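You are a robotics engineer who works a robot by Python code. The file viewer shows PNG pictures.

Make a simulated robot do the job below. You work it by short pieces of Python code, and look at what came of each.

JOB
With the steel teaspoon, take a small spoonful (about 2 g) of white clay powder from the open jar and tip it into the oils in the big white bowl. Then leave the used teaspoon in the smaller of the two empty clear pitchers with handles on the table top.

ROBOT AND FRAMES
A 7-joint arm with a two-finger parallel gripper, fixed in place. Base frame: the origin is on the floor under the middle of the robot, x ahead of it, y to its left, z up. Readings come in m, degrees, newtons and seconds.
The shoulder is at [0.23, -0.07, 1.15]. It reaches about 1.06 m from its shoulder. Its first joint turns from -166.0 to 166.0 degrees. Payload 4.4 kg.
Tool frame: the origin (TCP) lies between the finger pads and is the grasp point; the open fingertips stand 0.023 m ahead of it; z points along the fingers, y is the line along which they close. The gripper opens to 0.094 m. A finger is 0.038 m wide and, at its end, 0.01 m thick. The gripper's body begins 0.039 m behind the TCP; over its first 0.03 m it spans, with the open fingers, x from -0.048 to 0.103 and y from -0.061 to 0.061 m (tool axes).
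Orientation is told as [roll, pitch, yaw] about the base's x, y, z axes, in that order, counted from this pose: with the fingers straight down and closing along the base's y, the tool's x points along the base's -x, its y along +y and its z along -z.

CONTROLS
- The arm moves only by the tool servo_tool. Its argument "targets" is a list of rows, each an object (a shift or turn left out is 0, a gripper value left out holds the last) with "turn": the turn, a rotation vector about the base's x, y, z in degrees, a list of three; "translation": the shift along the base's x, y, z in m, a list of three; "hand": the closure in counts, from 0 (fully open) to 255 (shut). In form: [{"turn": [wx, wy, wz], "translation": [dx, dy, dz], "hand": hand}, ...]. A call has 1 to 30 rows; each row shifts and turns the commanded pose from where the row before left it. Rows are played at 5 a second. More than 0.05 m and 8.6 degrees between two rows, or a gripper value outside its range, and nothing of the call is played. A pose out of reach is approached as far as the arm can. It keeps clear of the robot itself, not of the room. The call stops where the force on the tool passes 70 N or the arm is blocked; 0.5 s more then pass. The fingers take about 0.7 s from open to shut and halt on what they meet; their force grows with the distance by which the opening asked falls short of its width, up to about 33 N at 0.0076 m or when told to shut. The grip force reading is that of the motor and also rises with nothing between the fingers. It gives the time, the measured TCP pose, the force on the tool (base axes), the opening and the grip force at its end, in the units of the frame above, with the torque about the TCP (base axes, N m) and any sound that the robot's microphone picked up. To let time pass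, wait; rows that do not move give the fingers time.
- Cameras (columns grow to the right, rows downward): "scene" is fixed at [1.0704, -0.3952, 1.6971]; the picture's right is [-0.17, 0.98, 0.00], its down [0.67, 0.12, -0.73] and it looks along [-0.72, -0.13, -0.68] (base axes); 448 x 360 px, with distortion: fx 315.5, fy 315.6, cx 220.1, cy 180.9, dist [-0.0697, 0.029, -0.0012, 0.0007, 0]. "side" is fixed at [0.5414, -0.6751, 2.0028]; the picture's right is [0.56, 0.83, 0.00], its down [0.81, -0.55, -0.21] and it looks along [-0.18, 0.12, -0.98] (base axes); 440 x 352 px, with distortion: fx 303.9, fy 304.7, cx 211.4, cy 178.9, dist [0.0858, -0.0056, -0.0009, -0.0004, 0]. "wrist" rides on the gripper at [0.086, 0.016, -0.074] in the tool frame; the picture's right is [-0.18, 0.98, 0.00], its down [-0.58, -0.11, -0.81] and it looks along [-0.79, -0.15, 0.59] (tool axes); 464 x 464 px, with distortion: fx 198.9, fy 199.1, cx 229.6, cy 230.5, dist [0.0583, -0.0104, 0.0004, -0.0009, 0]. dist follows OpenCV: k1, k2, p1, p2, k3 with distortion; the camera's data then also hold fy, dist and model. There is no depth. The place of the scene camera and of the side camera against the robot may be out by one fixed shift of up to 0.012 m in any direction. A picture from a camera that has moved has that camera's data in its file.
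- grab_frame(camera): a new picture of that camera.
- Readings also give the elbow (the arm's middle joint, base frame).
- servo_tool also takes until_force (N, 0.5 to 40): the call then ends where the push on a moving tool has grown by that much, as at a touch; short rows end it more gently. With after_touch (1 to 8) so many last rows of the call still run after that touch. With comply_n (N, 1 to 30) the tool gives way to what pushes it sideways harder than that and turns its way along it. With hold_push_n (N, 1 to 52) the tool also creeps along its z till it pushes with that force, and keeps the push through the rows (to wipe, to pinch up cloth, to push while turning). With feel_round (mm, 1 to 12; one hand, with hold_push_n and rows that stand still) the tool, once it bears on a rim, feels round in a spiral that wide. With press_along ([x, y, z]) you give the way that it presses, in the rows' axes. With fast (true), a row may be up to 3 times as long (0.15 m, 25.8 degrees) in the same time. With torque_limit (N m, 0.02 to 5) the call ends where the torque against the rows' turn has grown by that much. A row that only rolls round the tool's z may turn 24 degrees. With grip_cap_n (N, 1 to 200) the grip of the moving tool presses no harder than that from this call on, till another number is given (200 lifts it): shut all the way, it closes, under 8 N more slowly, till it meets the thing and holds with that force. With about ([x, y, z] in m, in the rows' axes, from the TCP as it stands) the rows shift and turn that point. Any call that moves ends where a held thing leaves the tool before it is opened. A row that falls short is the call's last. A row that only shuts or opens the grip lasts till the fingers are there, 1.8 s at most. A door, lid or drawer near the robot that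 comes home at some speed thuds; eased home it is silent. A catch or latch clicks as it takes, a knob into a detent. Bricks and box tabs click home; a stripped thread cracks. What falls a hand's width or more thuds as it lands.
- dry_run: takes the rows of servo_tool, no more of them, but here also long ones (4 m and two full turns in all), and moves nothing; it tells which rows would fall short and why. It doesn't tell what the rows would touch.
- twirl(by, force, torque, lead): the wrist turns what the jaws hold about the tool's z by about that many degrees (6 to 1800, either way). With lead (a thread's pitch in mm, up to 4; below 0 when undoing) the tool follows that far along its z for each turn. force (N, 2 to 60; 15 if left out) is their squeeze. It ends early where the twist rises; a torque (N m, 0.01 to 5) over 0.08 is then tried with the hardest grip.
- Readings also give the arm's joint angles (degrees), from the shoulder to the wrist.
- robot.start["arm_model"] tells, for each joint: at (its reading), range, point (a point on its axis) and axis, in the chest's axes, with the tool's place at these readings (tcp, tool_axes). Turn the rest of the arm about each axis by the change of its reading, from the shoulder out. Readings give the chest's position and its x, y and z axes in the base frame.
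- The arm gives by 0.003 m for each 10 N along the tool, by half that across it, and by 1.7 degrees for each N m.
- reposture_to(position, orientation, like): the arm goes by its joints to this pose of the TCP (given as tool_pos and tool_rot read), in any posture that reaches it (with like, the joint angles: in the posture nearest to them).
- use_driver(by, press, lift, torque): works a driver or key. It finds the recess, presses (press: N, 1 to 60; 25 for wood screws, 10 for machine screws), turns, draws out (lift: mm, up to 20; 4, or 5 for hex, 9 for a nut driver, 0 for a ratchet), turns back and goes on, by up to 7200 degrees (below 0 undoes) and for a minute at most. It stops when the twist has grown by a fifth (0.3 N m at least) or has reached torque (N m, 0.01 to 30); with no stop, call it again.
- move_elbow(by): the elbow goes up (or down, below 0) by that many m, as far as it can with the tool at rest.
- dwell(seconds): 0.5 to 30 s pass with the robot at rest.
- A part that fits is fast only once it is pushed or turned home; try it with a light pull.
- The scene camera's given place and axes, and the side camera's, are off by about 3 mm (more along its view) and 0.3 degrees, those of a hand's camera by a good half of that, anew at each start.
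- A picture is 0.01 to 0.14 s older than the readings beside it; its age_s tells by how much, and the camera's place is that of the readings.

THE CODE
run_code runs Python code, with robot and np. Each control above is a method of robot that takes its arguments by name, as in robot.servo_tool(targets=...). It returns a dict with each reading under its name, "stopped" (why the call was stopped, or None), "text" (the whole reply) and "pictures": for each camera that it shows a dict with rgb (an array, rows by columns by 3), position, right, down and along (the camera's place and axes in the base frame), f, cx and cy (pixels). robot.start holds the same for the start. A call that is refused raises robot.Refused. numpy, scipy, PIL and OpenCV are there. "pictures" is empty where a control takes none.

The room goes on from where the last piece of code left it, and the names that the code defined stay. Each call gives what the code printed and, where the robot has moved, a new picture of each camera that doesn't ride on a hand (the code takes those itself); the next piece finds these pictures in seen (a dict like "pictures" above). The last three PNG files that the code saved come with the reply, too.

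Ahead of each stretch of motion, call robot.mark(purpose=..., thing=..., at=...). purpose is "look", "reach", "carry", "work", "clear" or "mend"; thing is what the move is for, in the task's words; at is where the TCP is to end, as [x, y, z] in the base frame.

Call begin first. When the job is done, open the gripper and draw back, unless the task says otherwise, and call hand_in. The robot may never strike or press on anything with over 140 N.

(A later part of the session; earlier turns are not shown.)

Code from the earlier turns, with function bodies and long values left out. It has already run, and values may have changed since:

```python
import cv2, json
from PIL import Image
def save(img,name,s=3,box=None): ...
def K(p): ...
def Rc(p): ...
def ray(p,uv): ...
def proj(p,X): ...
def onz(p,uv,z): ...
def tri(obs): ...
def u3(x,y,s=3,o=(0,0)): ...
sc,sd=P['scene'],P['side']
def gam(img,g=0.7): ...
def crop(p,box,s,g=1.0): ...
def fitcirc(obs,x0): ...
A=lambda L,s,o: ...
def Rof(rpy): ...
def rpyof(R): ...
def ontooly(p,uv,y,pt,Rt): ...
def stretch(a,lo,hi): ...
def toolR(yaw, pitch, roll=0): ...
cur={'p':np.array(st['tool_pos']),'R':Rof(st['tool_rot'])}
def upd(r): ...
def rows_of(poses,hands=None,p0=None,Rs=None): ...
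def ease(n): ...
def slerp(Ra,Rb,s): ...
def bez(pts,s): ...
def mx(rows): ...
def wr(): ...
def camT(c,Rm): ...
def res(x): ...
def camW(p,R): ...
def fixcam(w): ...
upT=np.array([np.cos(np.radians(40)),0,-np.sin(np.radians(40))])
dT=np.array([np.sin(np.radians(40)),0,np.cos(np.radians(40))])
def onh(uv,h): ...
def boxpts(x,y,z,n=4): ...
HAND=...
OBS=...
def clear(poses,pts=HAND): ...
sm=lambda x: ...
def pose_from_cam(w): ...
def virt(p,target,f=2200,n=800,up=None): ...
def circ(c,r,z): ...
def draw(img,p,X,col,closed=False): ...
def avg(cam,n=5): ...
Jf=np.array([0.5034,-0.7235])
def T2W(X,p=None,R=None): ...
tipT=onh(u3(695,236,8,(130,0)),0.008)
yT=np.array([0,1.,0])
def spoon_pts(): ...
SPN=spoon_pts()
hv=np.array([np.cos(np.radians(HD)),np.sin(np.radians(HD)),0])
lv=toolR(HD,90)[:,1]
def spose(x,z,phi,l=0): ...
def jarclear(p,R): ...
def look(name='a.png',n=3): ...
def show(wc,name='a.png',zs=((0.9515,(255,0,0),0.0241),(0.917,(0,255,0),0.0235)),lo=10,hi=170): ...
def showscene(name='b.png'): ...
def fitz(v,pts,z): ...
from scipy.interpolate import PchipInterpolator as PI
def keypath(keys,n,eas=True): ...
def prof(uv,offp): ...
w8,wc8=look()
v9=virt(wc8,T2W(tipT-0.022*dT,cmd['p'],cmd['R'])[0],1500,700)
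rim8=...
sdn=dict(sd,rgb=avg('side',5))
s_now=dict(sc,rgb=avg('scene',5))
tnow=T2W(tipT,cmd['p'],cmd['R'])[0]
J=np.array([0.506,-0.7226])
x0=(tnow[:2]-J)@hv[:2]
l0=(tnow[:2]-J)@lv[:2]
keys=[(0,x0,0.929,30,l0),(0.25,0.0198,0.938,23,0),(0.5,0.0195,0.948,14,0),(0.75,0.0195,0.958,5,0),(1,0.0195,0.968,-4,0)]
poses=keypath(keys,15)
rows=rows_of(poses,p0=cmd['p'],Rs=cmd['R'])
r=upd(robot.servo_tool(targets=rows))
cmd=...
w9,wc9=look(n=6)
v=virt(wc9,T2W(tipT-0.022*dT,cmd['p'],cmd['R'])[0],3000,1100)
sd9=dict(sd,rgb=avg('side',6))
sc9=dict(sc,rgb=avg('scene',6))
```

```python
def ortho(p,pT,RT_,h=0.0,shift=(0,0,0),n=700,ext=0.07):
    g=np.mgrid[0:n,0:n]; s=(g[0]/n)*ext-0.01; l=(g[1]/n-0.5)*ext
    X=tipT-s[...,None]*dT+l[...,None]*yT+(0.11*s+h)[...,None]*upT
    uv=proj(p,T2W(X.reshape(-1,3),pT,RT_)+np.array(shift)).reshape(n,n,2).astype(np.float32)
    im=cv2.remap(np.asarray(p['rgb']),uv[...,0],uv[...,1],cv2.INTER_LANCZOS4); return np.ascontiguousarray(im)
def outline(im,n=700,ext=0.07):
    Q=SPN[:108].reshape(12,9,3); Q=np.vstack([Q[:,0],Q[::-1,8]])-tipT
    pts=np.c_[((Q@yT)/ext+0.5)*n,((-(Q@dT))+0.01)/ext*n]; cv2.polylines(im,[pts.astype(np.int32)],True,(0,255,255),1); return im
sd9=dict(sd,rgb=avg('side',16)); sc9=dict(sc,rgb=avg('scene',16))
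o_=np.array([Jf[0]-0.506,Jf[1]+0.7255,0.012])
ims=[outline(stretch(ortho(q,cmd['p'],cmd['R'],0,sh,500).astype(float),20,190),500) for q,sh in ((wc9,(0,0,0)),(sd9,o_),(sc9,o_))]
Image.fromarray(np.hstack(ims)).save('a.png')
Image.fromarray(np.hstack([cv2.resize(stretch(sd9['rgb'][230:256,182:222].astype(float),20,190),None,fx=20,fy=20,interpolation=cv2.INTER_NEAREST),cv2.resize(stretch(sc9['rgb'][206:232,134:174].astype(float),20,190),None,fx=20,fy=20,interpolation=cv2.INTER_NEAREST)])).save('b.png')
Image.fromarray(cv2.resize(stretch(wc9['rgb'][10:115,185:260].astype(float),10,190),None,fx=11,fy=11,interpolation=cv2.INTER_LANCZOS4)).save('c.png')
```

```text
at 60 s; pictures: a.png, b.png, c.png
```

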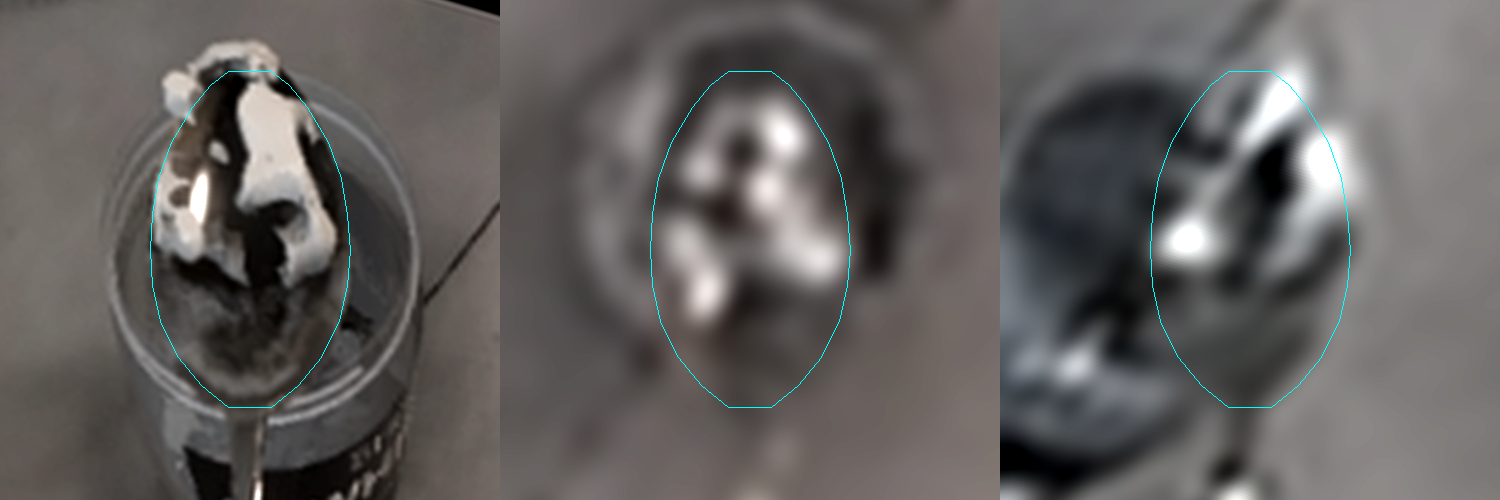

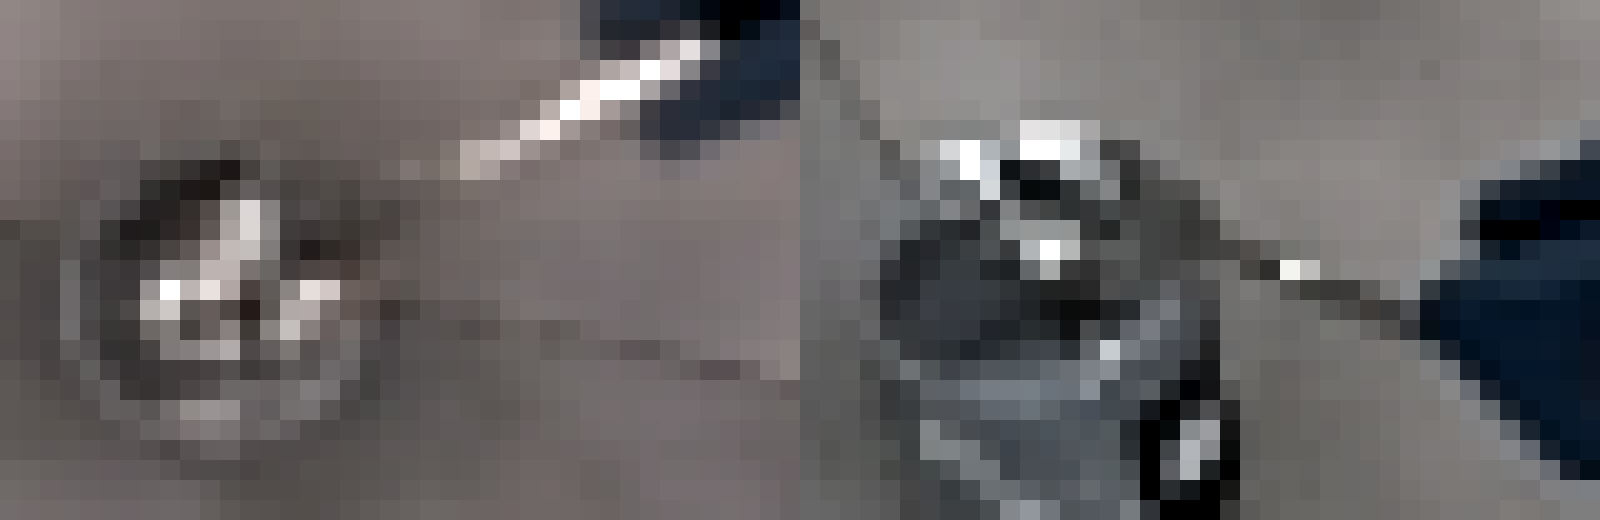

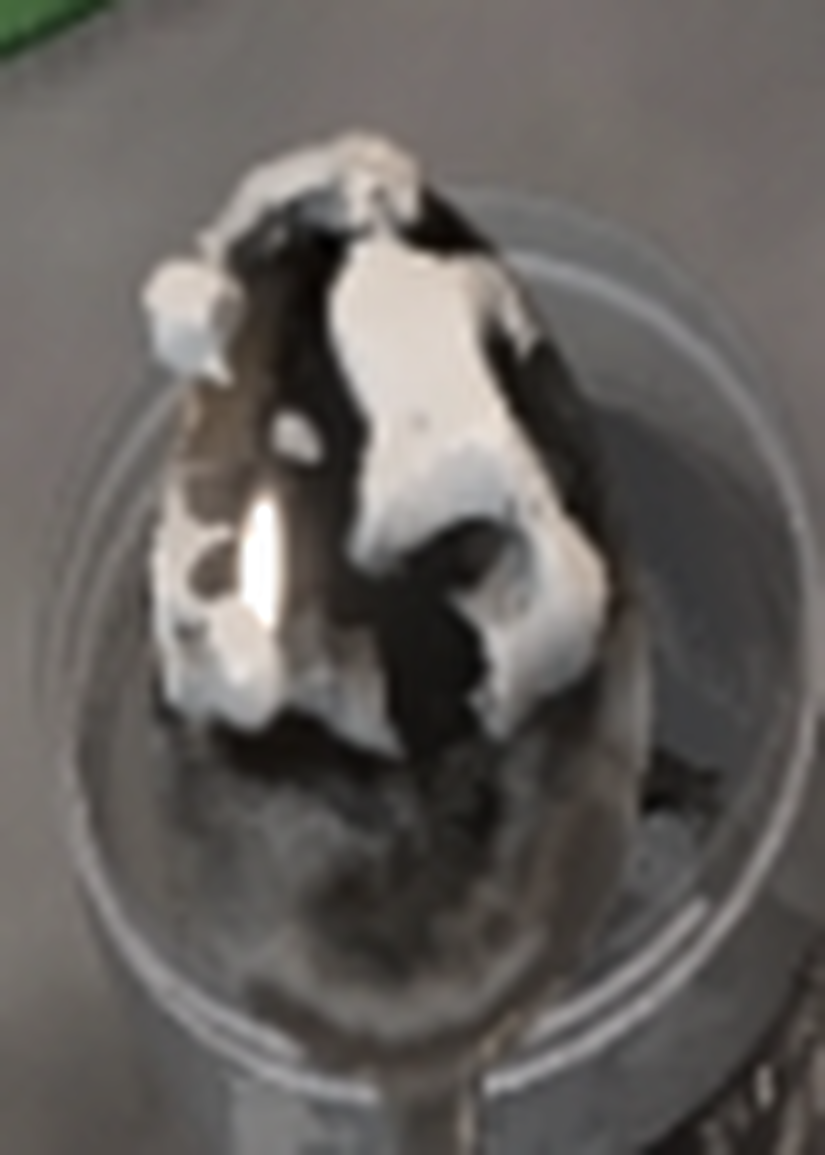

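```python
print('tub base',onz(sd,u3(1105,870),0.91),onz(sd,u3(1240,930),1.15),onz(sd,u3(1240,930),1.2))
B=np.array([0.759,-0.548])
OBS['bowl']=(0.759,-0.548,0.116,1.04)
tA=T2W(tipT,cmd['p'],cmd['R'])[0]
HB=-85; hb=np.array([np.cos(np.radians(HB)),np.sin(np.radians(HB)),0])
RB=toolR(HB,36); tB=np.array([B[0],B[1],1.085])+0.015*hb
n=24;S=ease(n)
poses=[]
for s in S:
    R=slerp(cmd['R'],RB,sm((s-0.15)/0.85)); t=bez([tA,tA+[0,0,0.11],tA+[0.02,0.01,0.15],[0.66,-0.63,1.095],tB],s)
    poses.append((t-R@tipT,R))
print(clear(poses),clear(poses,SPN))
rows=rows_of(poses,p0=cmd['p'],Rs=cmd['R']);print(mx(rows), robot.dry_run(targets=rows)['text'])
T=np.array([p+R@tipT for p,R in poses]); print(np.abs(np.diff(T,2,axis=0)).max()/0.04)
def bpose(z,phi,x=0.015):
    R=toolR(HB,40+phi); return np.array([B[0],B[1],z])+x*hb-R@tipT,R
seq=[poses[-1],bpose(1.02,40),bpose(1.0,70),bpose(1.0,95),bpose(1.0,105)]
print(robot.dry_run(targets=rows_of(seq,p0=cmd['p'],Rs=cmd['R']))['text'])
```

```text
tub base [ 0.9453259  -0.32133233  0.91      ] [ 0.95059114 -0.33855173  1.15      ] [ 0.92660011 -0.35828369  1.2       ]
{'lye': 0.057, 'lyeh': 0.065, 'bowl': 0.03, 'spout': 0.064, 'jar': 0.05, 'small': 0.308, 'big': 0.269, 'cup1': 0.21, 'cup2': 0.17, 'cup3': 0.155, 'table': 0.055} {'lye': 0.058, 'lyeh': 0.125, 'bowl': 0.031, 'spout': 0.051, 'jar': 0.002, 'small': 0.311, 'big': 0.227, 'cup1': 0.238, 'cup2': 0.165, 'cup3': 0.123, 'table': 0.055}
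(24, np.float64(0.027), np.float64(1.37)) every row is in reach
0.08700687318710099
would fall short: row 5 (row 5: joint 6 at its end (1 is at the shoulder); short by 0.01 m and 5.0 degrees; no clear posture reaches the last pose from here; it does with the tool turned by [2.0, -17.0, -25.0] degrees about the base axes)
at 60 s; pictures: scene, side
```

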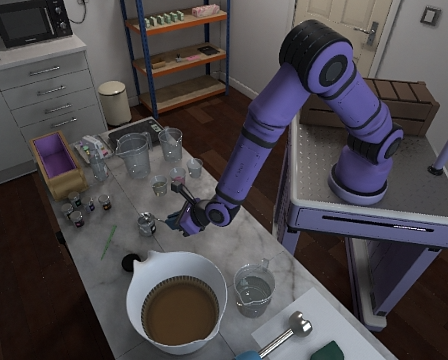

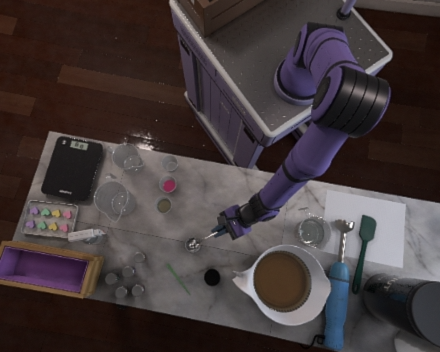

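```python
HB=-97; hb=np.array([np.cos(np.radians(HB)),np.sin(np.radians(HB)),0])
RB=toolR(HB,36); tB=np.array([B[0],B[1],1.082])+0.015*hb
n=24;S=ease(n)
poses=[]
for s in S:
    R=slerp(cmd['R'],RB,s); t=bez([tA,tA+[0,0,0.11],tA+[0.02,0.01,0.15],[0.66,-0.63,1.095],tB],s)
    poses.append((t-R@tipT,R))
OBS['tub']=(0.99,-0.30,0.085,1.22)
print(clear(poses))
rows=rows_of(poses,p0=cmd['p'],Rs=cmd['R'])
d1=robot.dry_run(targets=rows)['text']
d2=robot.dry_run(targets=rows_of([poses[-1],bpose(1.02,40),bpose(1.0,70),bpose(1.0,95),bpose(1.0,100)],p0=cmd['p'],Rs=cmd['R']))['text'];print(d1,d2)
assert 'every row' in d1
robot.mark(purpose='carry',thing='spoonful of white clay powder to the big white bowl',at=[float(v) for v in poses[-1][0]])
r=upd(robot.servo_tool(targets=rows))
cmd={'p':poses[-1][0].copy(),'R':poses[-1][1].copy()}
w10,wc10=look(n=4)
save(gam(w10['rgb'],.8),'wrist.png',2)
v=virt(wc10,T2W(tipT-0.022*dT,cmd['p'],cmd['R'])[0],3000,1000); Image.fromarray(gam(v['rgb'],0.8)).save('a.png')
sd10=dict(sd,rgb=avg('side',8)); sc10=dict(sc,rgb=avg('scene',8))
ims=[outline(stretch(ortho(q,cmd['p'],cmd['R'],0,sh,500).astype(float),10,220),500) for q,sh in ((wc10,(0,0,0)),(sd10,o_),(sc10,o_))]
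Image.fromarray(np.hstack(ims)).save('b.png')
```

```text
{'lye': 0.057, 'lyeh': 0.065, 'bowl': 0.027, 'spout': 0.064, 'jar': 0.05, 'small': 0.308, 'big': 0.269, 'cup1': 0.21, 'cup2': 0.17, 'cup3': 0.155, 'tub': 0.054, 'table': 0.055}
every row is in reach every row is in reach
{'stopped': None, 'clock': 64.9, 'tool_pos': [0.7703, -0.4458, 1.0971], 'tool_rot': [0.3, 53.9, 83.4], 'wrist_force': [-0.6, -0.1, -0.2], 'moment': [0.02, -0.01, 0.0], 'width': 0.0072, 'grip_force': 32.8, 'joint angles': [20.2, 36.8, -3.4, 104.4, -73.9, 51.7, -49.7]}
["joints allow a turn about the tool's z of: [330.0, -120.0]"]
cmd [ 0.7719 -0.4461  1.0959] [ 0. 54. 83.] cam [ 0.7726 -0.4462  1.0962] [ 0.36 53.57 83.38]
at 65 s; pictures: scene, side, wrist.png, a.png, b.png
```

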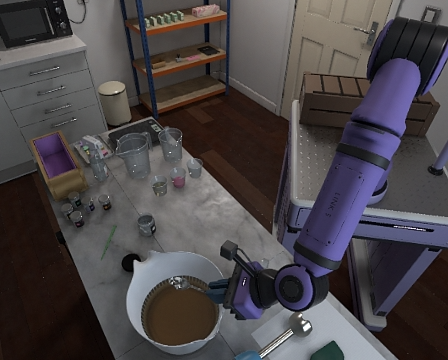

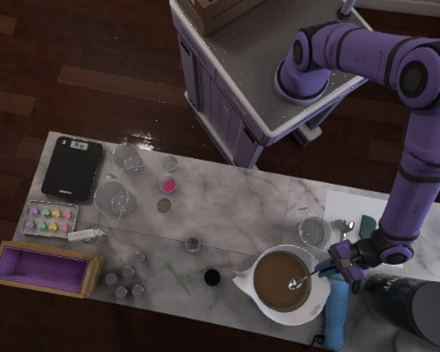

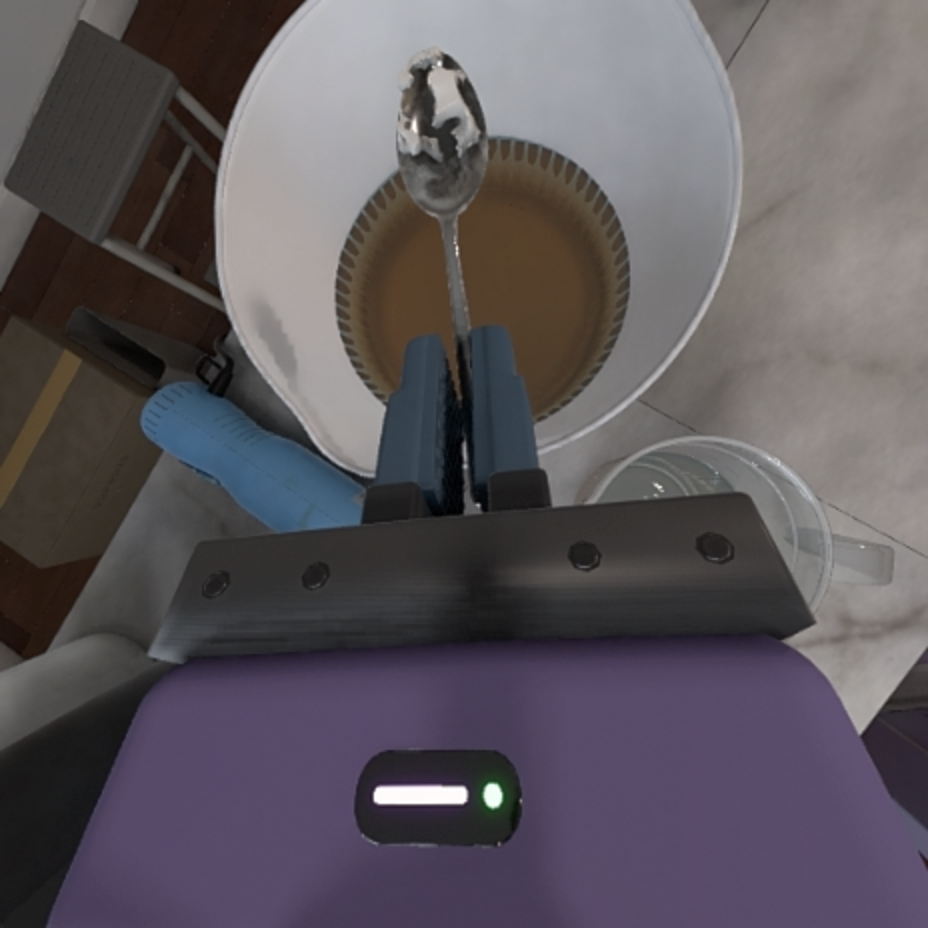

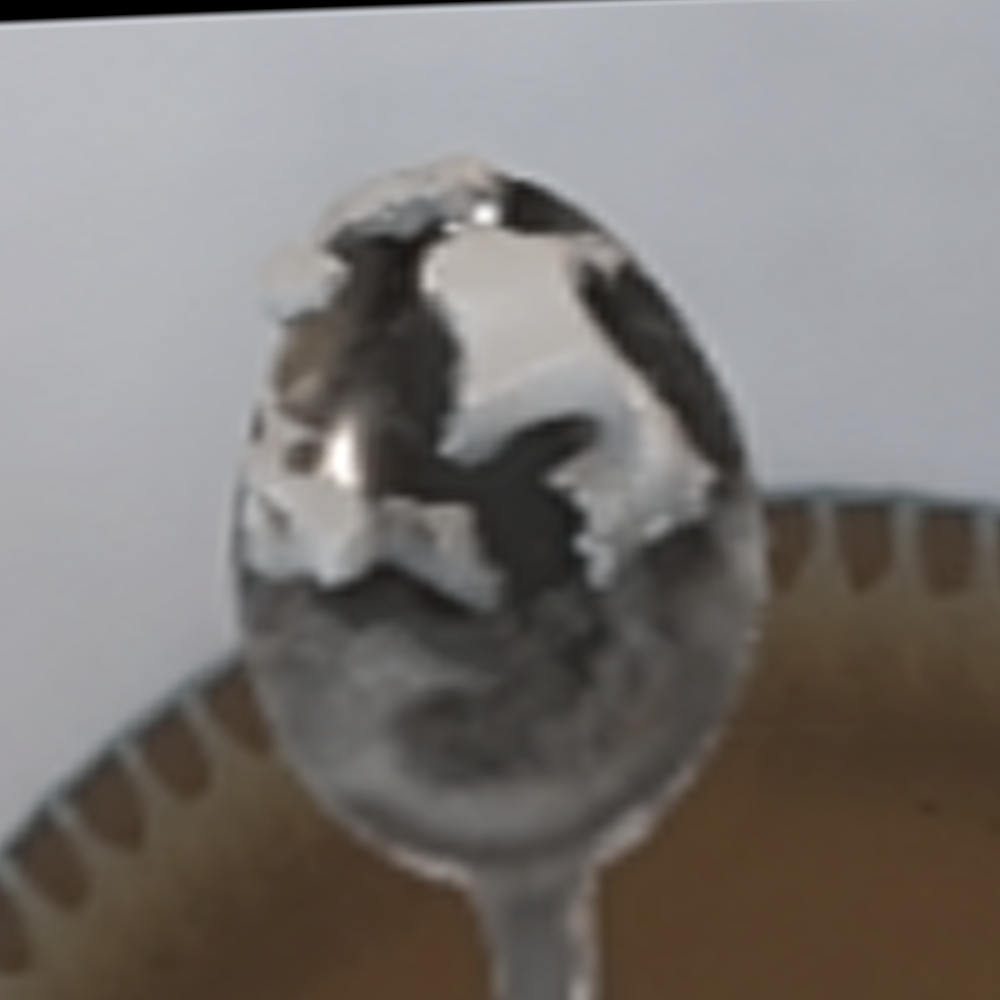

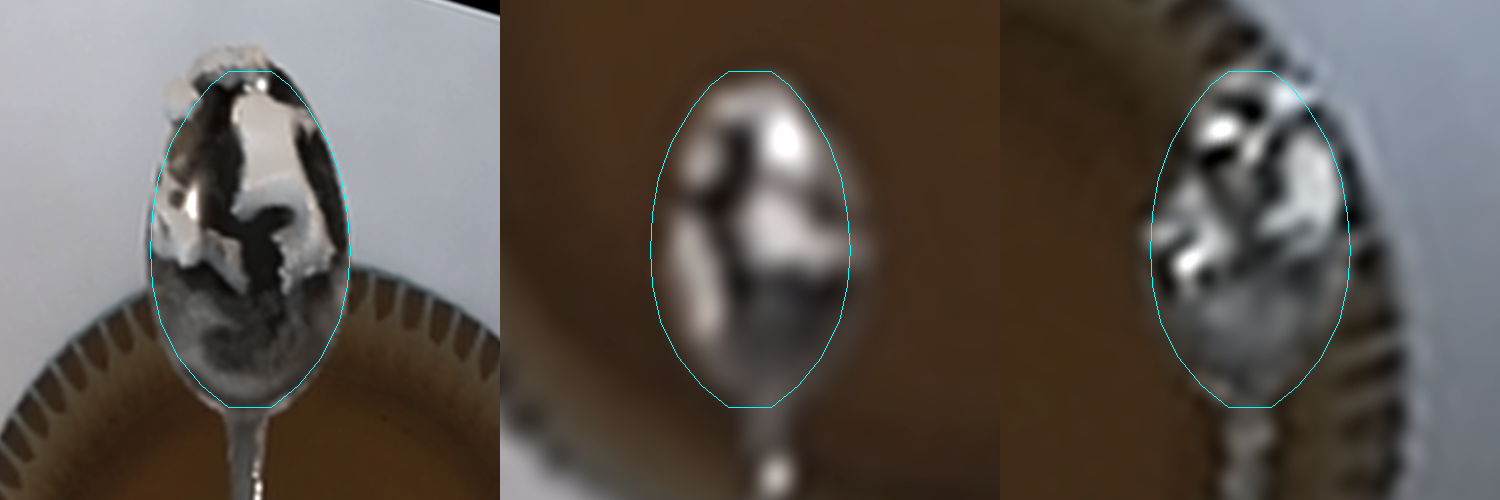

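```python
print('oil',fitcirc([(wc10,A([(336,290),(360,215),(520,140),(590,175),(630,270),(600,360),(545,413),(365,380)],2,(0,0)))]+[(dict(sc,position=sc['position']-o_),A([(540,828),(425,940),(658,930),(460,868),(625,868)],3,(0,0)))],[0.76,-0.55,.94,0.09]))
f=PI([0,0.15,0.35,0.6,1],[[1.082,-4,0.015],[1.062,10,0.014],[1.028,33,0.012],[1.002,58,0.008],[0.997,98,0.0]])
n=23
poses=[bpose(*f(s)) for s in ease(n)]
def bowlclear(poses,pts):
    m=9
    for p,R in poses:
        X=p+pts@R.T; rr=np.hypot(X[:,0]-B[0],X[:,1]-B[1]); m=min(m,np.hypot(np.maximum(np.abs(rr-0.115)-0.01,0),np.maximum(X[:,2]-1.04,0)).min())
    return round(m,3)
print(clear(poses),bowlclear(poses,HAND),bowlclear(poses,SPN))
rows=rows_of(poses,p0=cmd['p'],Rs=cmd['R']);d1=robot.dry_run(targets=rows)['text'];print(mx(rows),d1)
assert 'every row' in d1 and bowlclear(poses,HAND)>0.015
robot.mark(purpose='work',thing='tip the white clay powder into the oils in the big white bowl',at=[float(v) for v in poses[-1][0]])
r=upd(robot.servo_tool(targets=rows+[{},{}]))
cmd={'p':poses[-1][0].copy(),'R':poses[-1][1].copy()}
w11,wc11=look(n=3)
save(gam(w11['rgb'],.8),'wrist.png',2)
v=virt(wc11,T2W(tipT-0.022*dT,cmd['p'],cmd['R'])[0],3000,1000); Image.fromarray(gam(v['rgb'],0.8)).save('a.png')
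sd11=dict(sd,rgb=avg('side',3)); sc11=dict(sc,rgb=avg('scene',3))
Image.fromarray(np.hstack([crop(sc11,(110,230,250,360),5,.8),crop(sd11,(220,222,360,352),5,.8)])).save('b.png')
```

```text
oil (array([ 0.7619, -0.5507,  0.9502,  0.0928]), np.float64(0.8))
{'lye': 0.063, 'lyeh': 0.108, 'bowl': 0.027, 'spout': 0.034, 'jar': 0.209, 'small': 0.513, 'big': 0.413, 'cup1': 0.449, 'cup2': 0.389, 'cup3': 0.351, 'tub': 0.054, 'table': 0.167} 0.028 0.028
(23, np.float64(0.0121), np.float64(7.31)) every row is in reach
{'stopped': None, 'clock': 70.0, 'tool_pos': [0.7536, -0.5855, 1.1099], 'tool_rot': [0.1, -48.4, 82.9], 'wrist_force': [0.0, -0.4, -0.5], 'moment': [0.0, 0.0, 0.02], 'width': 0.0072, 'grip_force': 33.6, 'joint angles': [67.2, 64.2, 38.6, 53.4, 5.2, 97.9, -122.4]}
['mean force: [-0.11, 0.24, -0.32]', "joints allow a turn about the tool's z of: [320.0, -70.0]"]
cmd [ 0.7548 -0.5858  1.1093] [  0. -48.  83.] cam [ 0.7538 -0.5841  1.1098] [  0.2  -48.35  82.85]
at 70 s; pictures: scene, side, wrist.png, a.png, b.png
```

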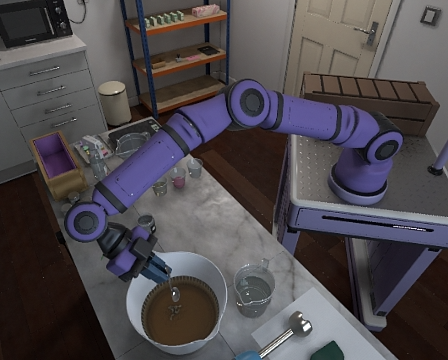

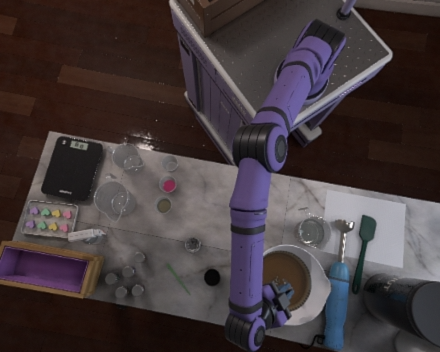

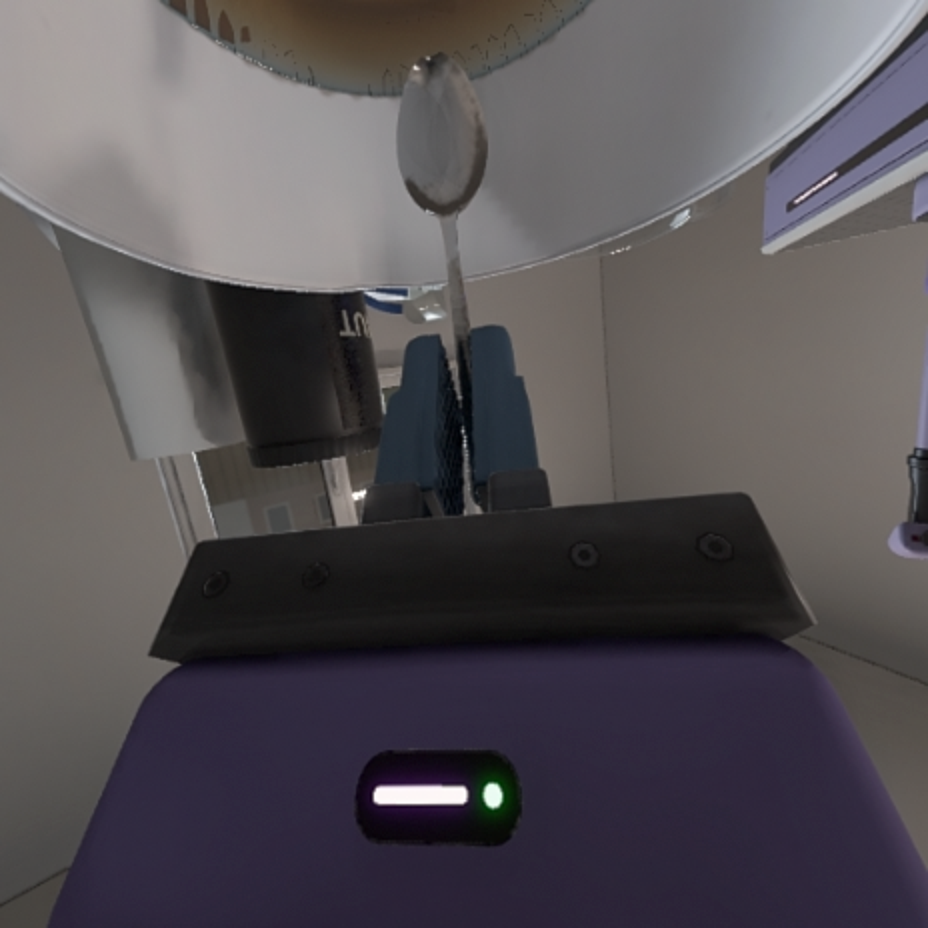

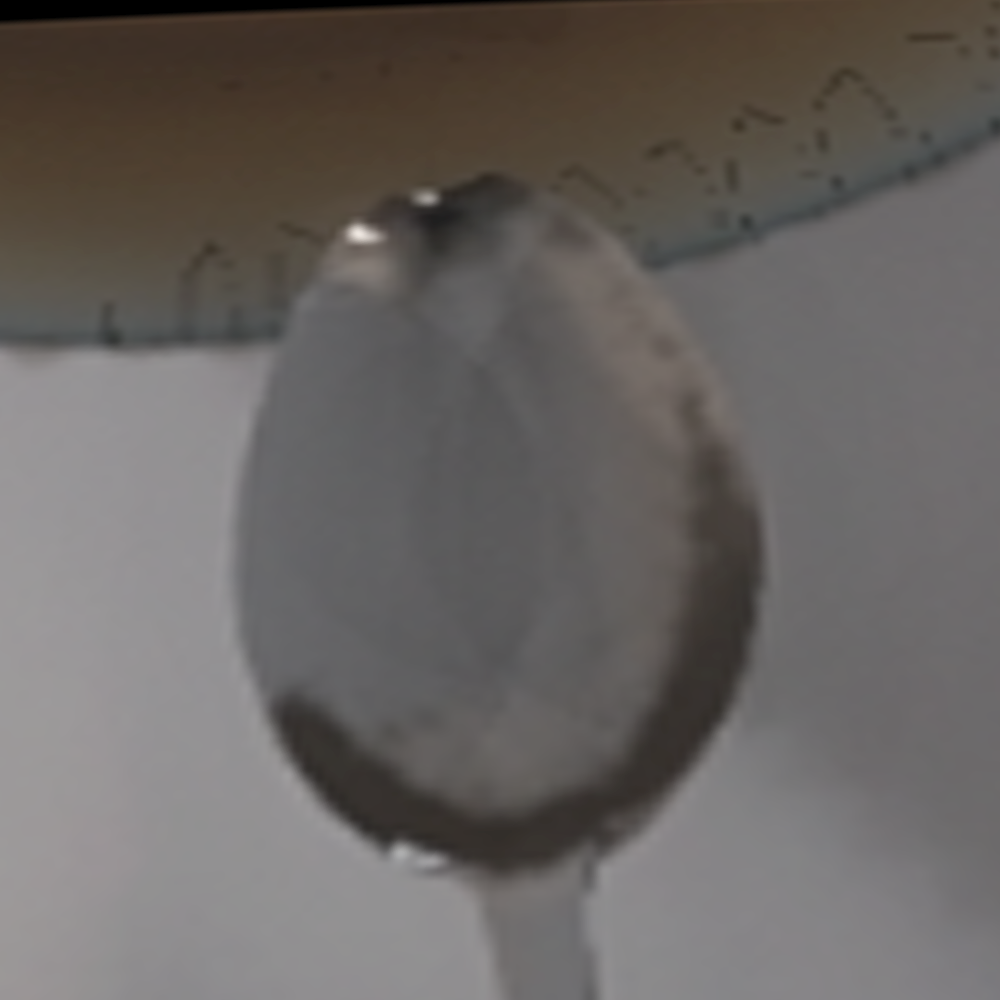

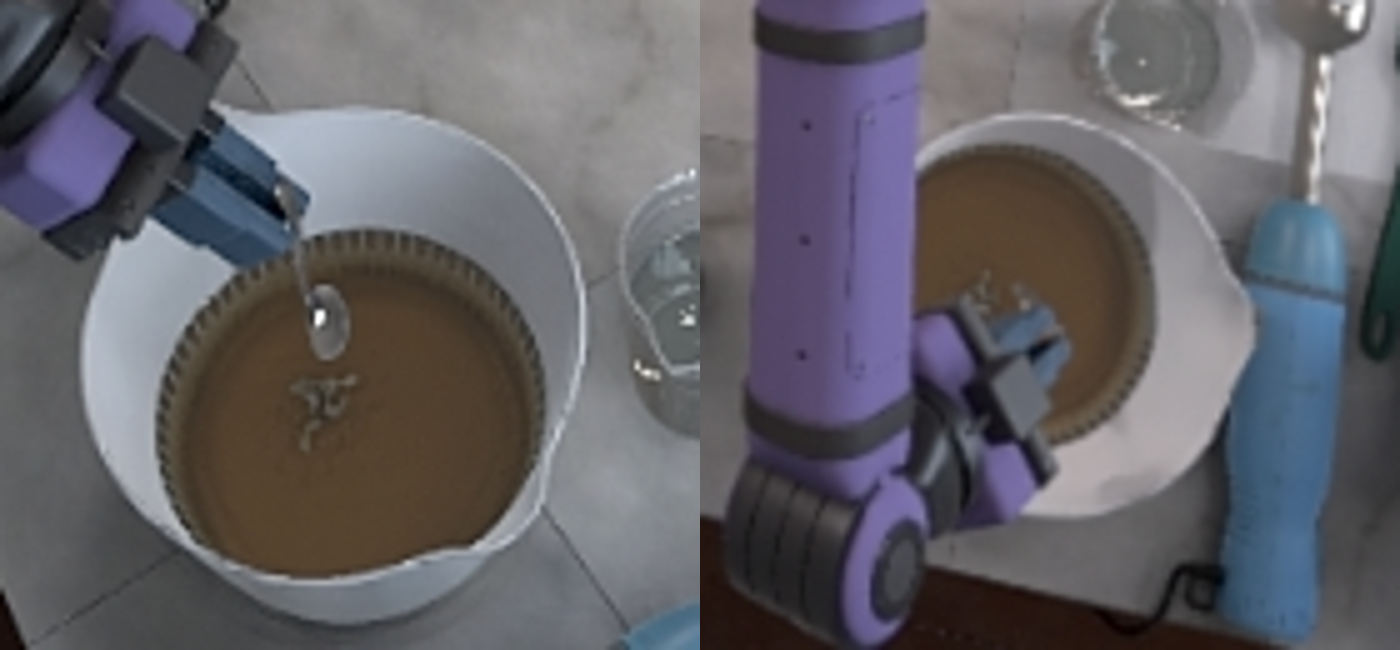

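```python
sd11=dict(sd,rgb=avg('side',10)); sc11=dict(sc,rgb=avg('scene',10))
def top(p,c,z,ext=0.1,n=700,shift=(0,0,0)):
    g=np.mgrid[0:n,0:n]; X=np.stack([c[0]+(g[0]/n-.5)*ext,c[1]+(g[1]/n-.5)*ext,np.full((n,n),z)],-1)
    uv=proj(p,X.reshape(-1,3)+np.array(shift)).reshape(n,n,2).astype(np.float32)
    return cv2.remap(np.asarray(p['rgb']),uv[...,0],uv[...,1],cv2.INTER_LANCZOS4)
Image.fromarray(np.hstack([stretch(top(q,(0.755,-0.56),0.94,shift=o_).astype(float),10,110) for q in (sc11,sd11)])).save('a.png')
Image.fromarray(np.hstack([crop(sd,(165,205,255,305),7,.8),crop(sd11,(165,205,255,305),7,.8)])).save('b.png')
Image.fromarray(np.hstack([crop(sc,(110,195,210,285),7,.8),crop(sc10,(110,195,210,285),7,.8)])).save('c.png')
```

```text
at 70 s; pictures: a.png, b.png, c.png
```

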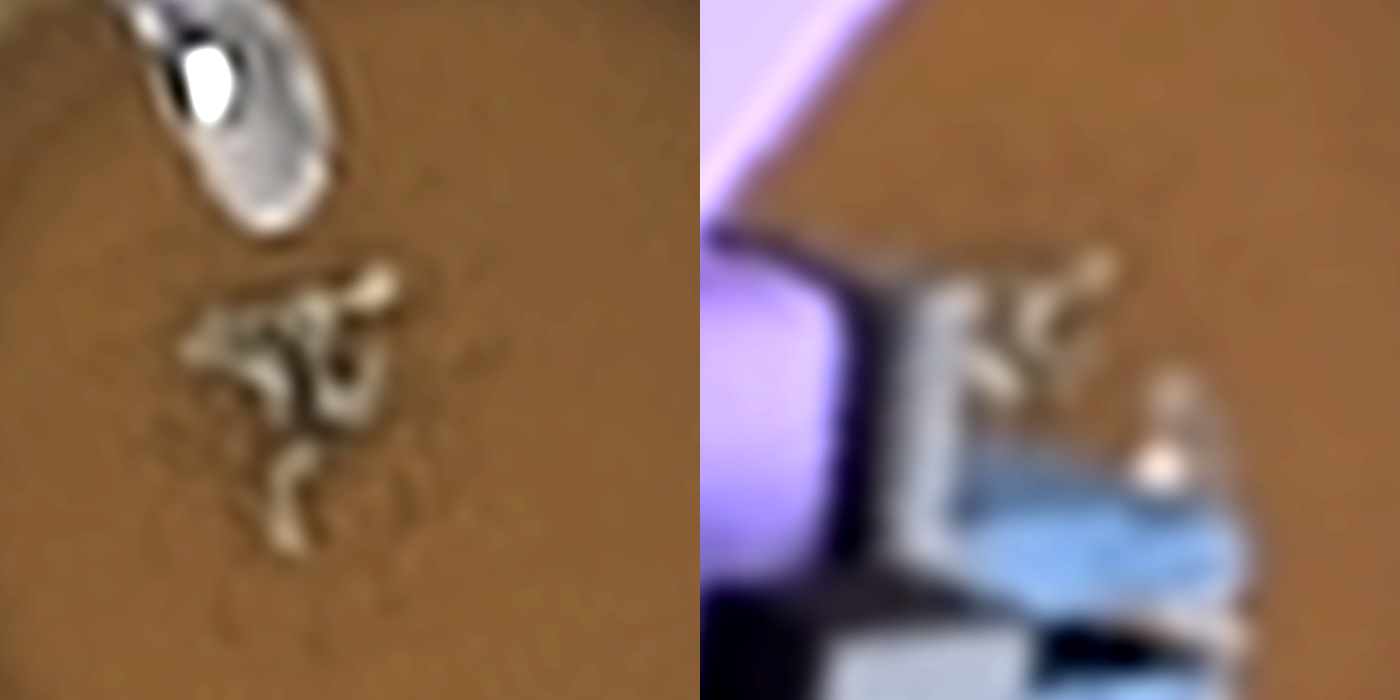

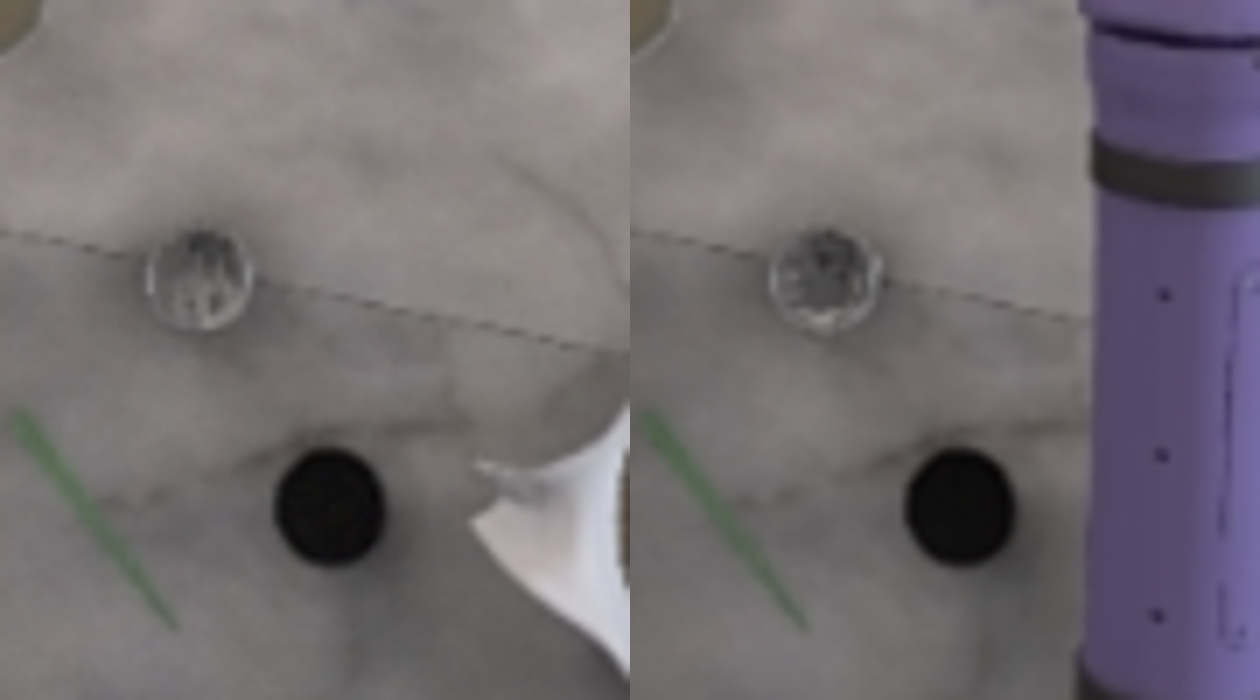

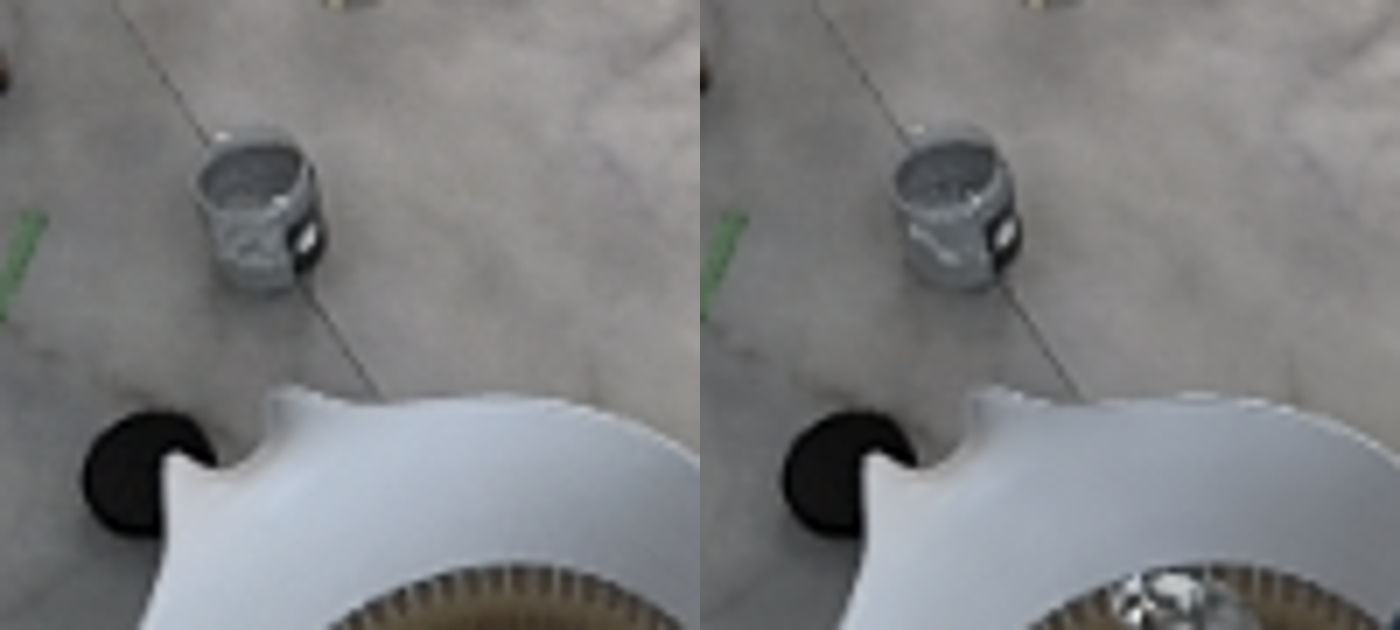

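```python
print('spout',tri([(sc,u3(815,352,10,(95,110))),(sd,u3(645,382,11,(85,130)))]),'handle',tri([(sc,u3(715,175,10,(95,110))),(sd,u3(270,200,11,(85,130)))]),'big handle',tri([(sc,u3(515,232,10,(95,110))),(sd,u3(255,515,11,(85,130)))]))
C=np.array([0.1395,-0.751]); ZP=1.008
OBS['small']=(C[0],C[1],0.046,ZP+0.002); OBS['big']=(0.243,-0.855,0.055,1.042); OBS['bigh']=(0.185,-0.82,0.02,1.042); OBS['spray']=(0.29,-0.97,0.06,1.08)
HP=-120; hp=np.array([np.cos(np.radians(HP)),np.sin(np.radians(HP)),0]); lp=toolR(HP,90)[:,1]
def ppose(x,z,phi,l=0):
    R=toolR(HP,40+phi); return np.array([C[0],C[1],z])+x*hp+l*lp-R@tipT,R
def fing(wd): return np.vstack([boxpts((-.019,.019),(-wd/2-.01,wd/2+.01),(-.002,.023),6),boxpts((-.019,.019),(-wd/2-.015,wd/2+.015),(-.039,-.002),6)])
def pitclear(p,R,pts):
    X=p+pts@R.T; rr=np.hypot(X[:,0]-C[0],X[:,1]-C[1]); ri=0.034+(0.043-0.034)*np.clip((X[:,2]-0.902)/(ZP-0.902),0,1)
    b=X[:,2]-ZP; return round(float(np.where(b<0,ri-rr,np.hypot(np.maximum(np.abs(rr-0.044)-0.001,0),b)).min()),4)
for phi in (58,60,62,65):
    q=ppose(0.028,0.903,phi); print(phi,pitclear(*q,SPN),pitclear(*q,fing(0.0072)),pitclear(*q,fing(0.018)),clear([q],HAND[64:]))
tA=T2W(tipT,cmd['p'],cmd['R'])[0]
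pE,RE=ppose(0.012,0.965,63); tE=pE+RE@tipT
n=30;S=ease(n)
poses=[]
for s in S:
    R=slerp(cmd['R'],RE,sm(s/0.8)); t=bez([tA,tA+[0,0,0.12],tA+[-0.05,0,0.15],[0.3,-0.68,1.08],[tE[0],tE[1],1.12],[tE[0],tE[1],1.07],tE],s)
    poses.append((t-R@tipT,R))
rows=rows_of(poses,p0=cmd['p'],Rs=cmd['R']);print(mx(rows),clear(poses),clear(poses,SPN),bowlclear(poses,SPN),bowlclear(poses,HAND))
print([pitclear(*q,SPN) for q in poses[-10:]]); print(np.array([p+R@tipT for p,R in poses]).round(3)[::2])
print(robot.dry_run(targets=rows)['text'])
```

```text
spout (array([ 0.19289149, -0.7136009 ,  1.01667237]), [0.0012, 0.0012]) handle (array([ 0.08133786, -0.78188497,  1.01357435]), [0.0033, 0.0033]) big handle (array([ 0.17455555, -0.82823143,  1.04356367]), [0.0006, 0.0006])
58 0.0011 0.0021 -0.0001 {'lye': 0.529, 'lyeh': 0.526, 'bowl': 0.453, 'spout': 0.414, 'jar': 0.273, 'small': 0.038, 'big': 0.028, 'cup1': 0.102, 'cup2': 0.106, 'cup3': 0.132, 'tub': 0.797, 'bigh': 0.006, 'spray': 0.135, 'table': 0.148}
60 0.0053 0.0053 0.0029 {'lye': 0.534, 'lyeh': 0.532, 'bowl': 0.457, 'spout': 0.417, 'jar': 0.277, 'small': 0.038, 'big': 0.027, 'cup1': 0.107, 'cup2': 0.11, 'cup3': 0.135, 'tub': 0.802, 'bigh': 0.006, 'spray': 0.132, 'table': 0.148}
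62 0.0059 0.0085 0.0059 {'lye': 0.54, 'lyeh': 0.537, 'bowl': 0.461, 'spout': 0.421, 'jar': 0.281, 'small': 0.038, 'big': 0.026, 'cup1': 0.112, 'cup2': 0.115, 'cup3': 0.139, 'tub': 0.806, 'bigh': 0.006, 'spray': 0.13, 'table': 0.148}
65 0.0059 0.0132 0.0103 {'lye': 0.548, 'lyeh': 0.546, 'bowl': 0.468, 'spout': 0.426, 'jar': 0.287, 'small': 0.038, 'big': 0.026, 'cup1': 0.12, 'cup2': 0.122, 'cup3': 0.144, 'tub': 0.814, 'bigh': 0.006, 'spray': 0.127, 'table': 0.144}
(30, np.float64(0.0596), np.float64(4.02)) {'lye': 0.16, 'lyeh': 0.232, 'bowl': 0.042, 'spout': 0.036, 'jar': 0.21, 'small': 0.042, 'big': 0.074, 'cup1': 0.11, 'cup2': 0.131, 'cup3': 0.167, 'tub': 0.249, 'bigh': 0.051, 'spray': 0.146, 'table': 0.152} {'lye': 0.128, 'lyeh': 0.212, 'bowl': -0.041, 'spout': 0.089, 'jar': 0.163, 'small': -0.039, 'big': 0.075, 'cup1': 0.106, 'cup2': 0.123, 'cup3': 0.135, 'tub': 0.248, 'bigh': 0.048, 'spray': 0.186, 'table': 0.065} 0.06 0.039
[0.0548, 0.0488, 0.0408, 0.0335, 0.0295, 0.0283, 0.0274, 0.0267, 0.0263, 0.0261]
[[ 0.759 -0.548  0.999]
 [ 0.758 -0.548  1.014]
 [ 0.754 -0.549  1.039]
 [ 0.737 -0.552  1.068]
 [ 0.694 -0.564  1.091]
 [ 0.617 -0.586  1.105]
 [ 0.509 -0.621  1.109]
 [ 0.389 -0.663  1.105]
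 [ 0.281 -0.702  1.095]
 [ 0.203 -0.732  1.08 ]
 [ 0.159 -0.75   1.059]
 [ 0.14  -0.758  1.032]
 [ 0.134 -0.761  1.003]
 [ 0.134 -0.761  0.98 ]
 [ 0.134 -0.761  0.967]]
every row is in reach
at 70 s; pictures: scene, side
```

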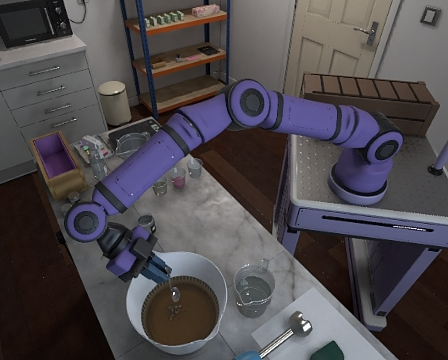

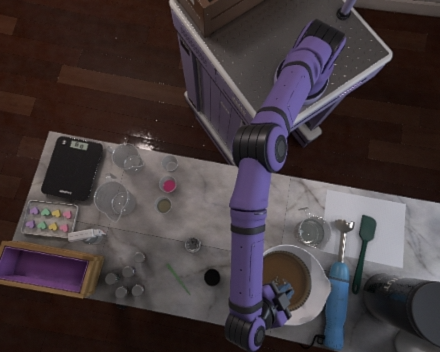

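```python
HP=-125; hp=np.array([np.cos(np.radians(HP)),np.sin(np.radians(HP)),0]); lp=toolR(HP,90)[:,1]
print(clear([ppose(0.028,0.903,62)],HAND[64:]))
pE,RE=ppose(0.012,0.965,63); tE=pE+RE@tipT
ctrl=[tA,tA+[0,0,0.12],tA+[-0.05,0,0.15],[0.3,-0.68,1.08],[tE[0],tE[1],1.12],[tE[0],tE[1],1.07],tE]
ss=np.linspace(0,1,400); TT=np.array([bez(ctrl,s) for s in ss]); L=np.r_[0,np.cumsum(np.linalg.norm(np.diff(TT,axis=0),axis=1))]; L/=L[-1]
poses=[]
for u in ease(30):
    s=np.interp(u,L,ss); R=slerp(cmd['R'],RE,sm(u/0.85)); poses.append((bez(ctrl,s)-R@tipT,R))
rows=rows_of(poses,p0=cmd['p'],Rs=cmd['R']);print(mx(rows),bowlclear(poses,SPN),bowlclear(poses,HAND),[pitclear(*q,SPN) for q in poses[-10:]],clear(poses,SPN)['big'])
d1=robot.dry_run(targets=rows)['text'];print(d1)
assert 'every row' in d1 and mx(rows)[1]<0.05
robot.mark(purpose='carry',thing='used teaspoon to the smaller empty clear pitcher',at=[float(v) for v in pE])
r=upd(robot.servo_tool(targets=rows))
cmd={'p':pE.copy(),'R':RE.copy()}
w12,wc12=look(n=3)
img=np.ascontiguousarray(cv2.resize(gam(w12['rgb'],.7),None,fx=2.5,fy=2.5,interpolation=cv2.INTER_CUBIC))
big=dict(wc12,f=wc12['f']*2.5,fy=wc12['fy']*2.5,cx=(wc12['cx']+.5)*2.5-.5,cy=(wc12['cy']+.5)*2.5-.5)
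draw(img,big,circ(C,0.044,ZP),(255,0,0)); draw(img,big,circ(C,0.035,0.902),(0,255,0))
Image.fromarray(img[:700]).save('a.png')
sd12=dict(sd,rgb=avg('side',3)); sc12=dict(sc,rgb=avg('scene',3))
Image.fromarray(np.hstack([crop(sc12,(110,80,220,190),6,.8),crop(sd12,(70,110,180,220),6,.8)])).save('b.png')
```

```text
{'lye': 0.543, 'lyeh': 0.541, 'bowl': 0.463, 'spout': 0.421, 'jar': 0.281, 'small': 0.038, 'big': 0.029, 'cup1': 0.114, 'cup2': 0.117, 'cup3': 0.138, 'tub': 0.809, 'bigh': 0.006, 'spray': 0.136, 'table': 0.148}
(30, np.float64(0.0381), np.float64(4.06)) 0.06 0.039 [0.0807, 0.0652, 0.0555, 0.0464, 0.0343, 0.0291, 0.0278, 0.0269, 0.0263, 0.0261] 0.075
every row is in reach
{'stopped': None, 'clock': 76.4, 'tool_pos': [0.1507, -0.7347, 1.0797], 'tool_rot': [0.1, -13.3, 55.2], 'wrist_force': [-0.1, 0.3, 0.0], 'moment': [-0.01, -0.01, 0.01], 'width': 0.0072, 'grip_force': 33.2, 'joint angles': [113.5, 44.8, 24.1, 83.8, -10.9, 66.1, -144.0]}
["joints allow a turn about the tool's z of: [360.0, -60.0]"]
cmd [ 0.152  -0.7338  1.0788] [  0. -13.  55.] cam [ 0.1518 -0.7343  1.0795] [ 5.000e-02 -1.325e+01  5.519e+01]
at 76 s; pictures: scene, side, a.png, b.png
```

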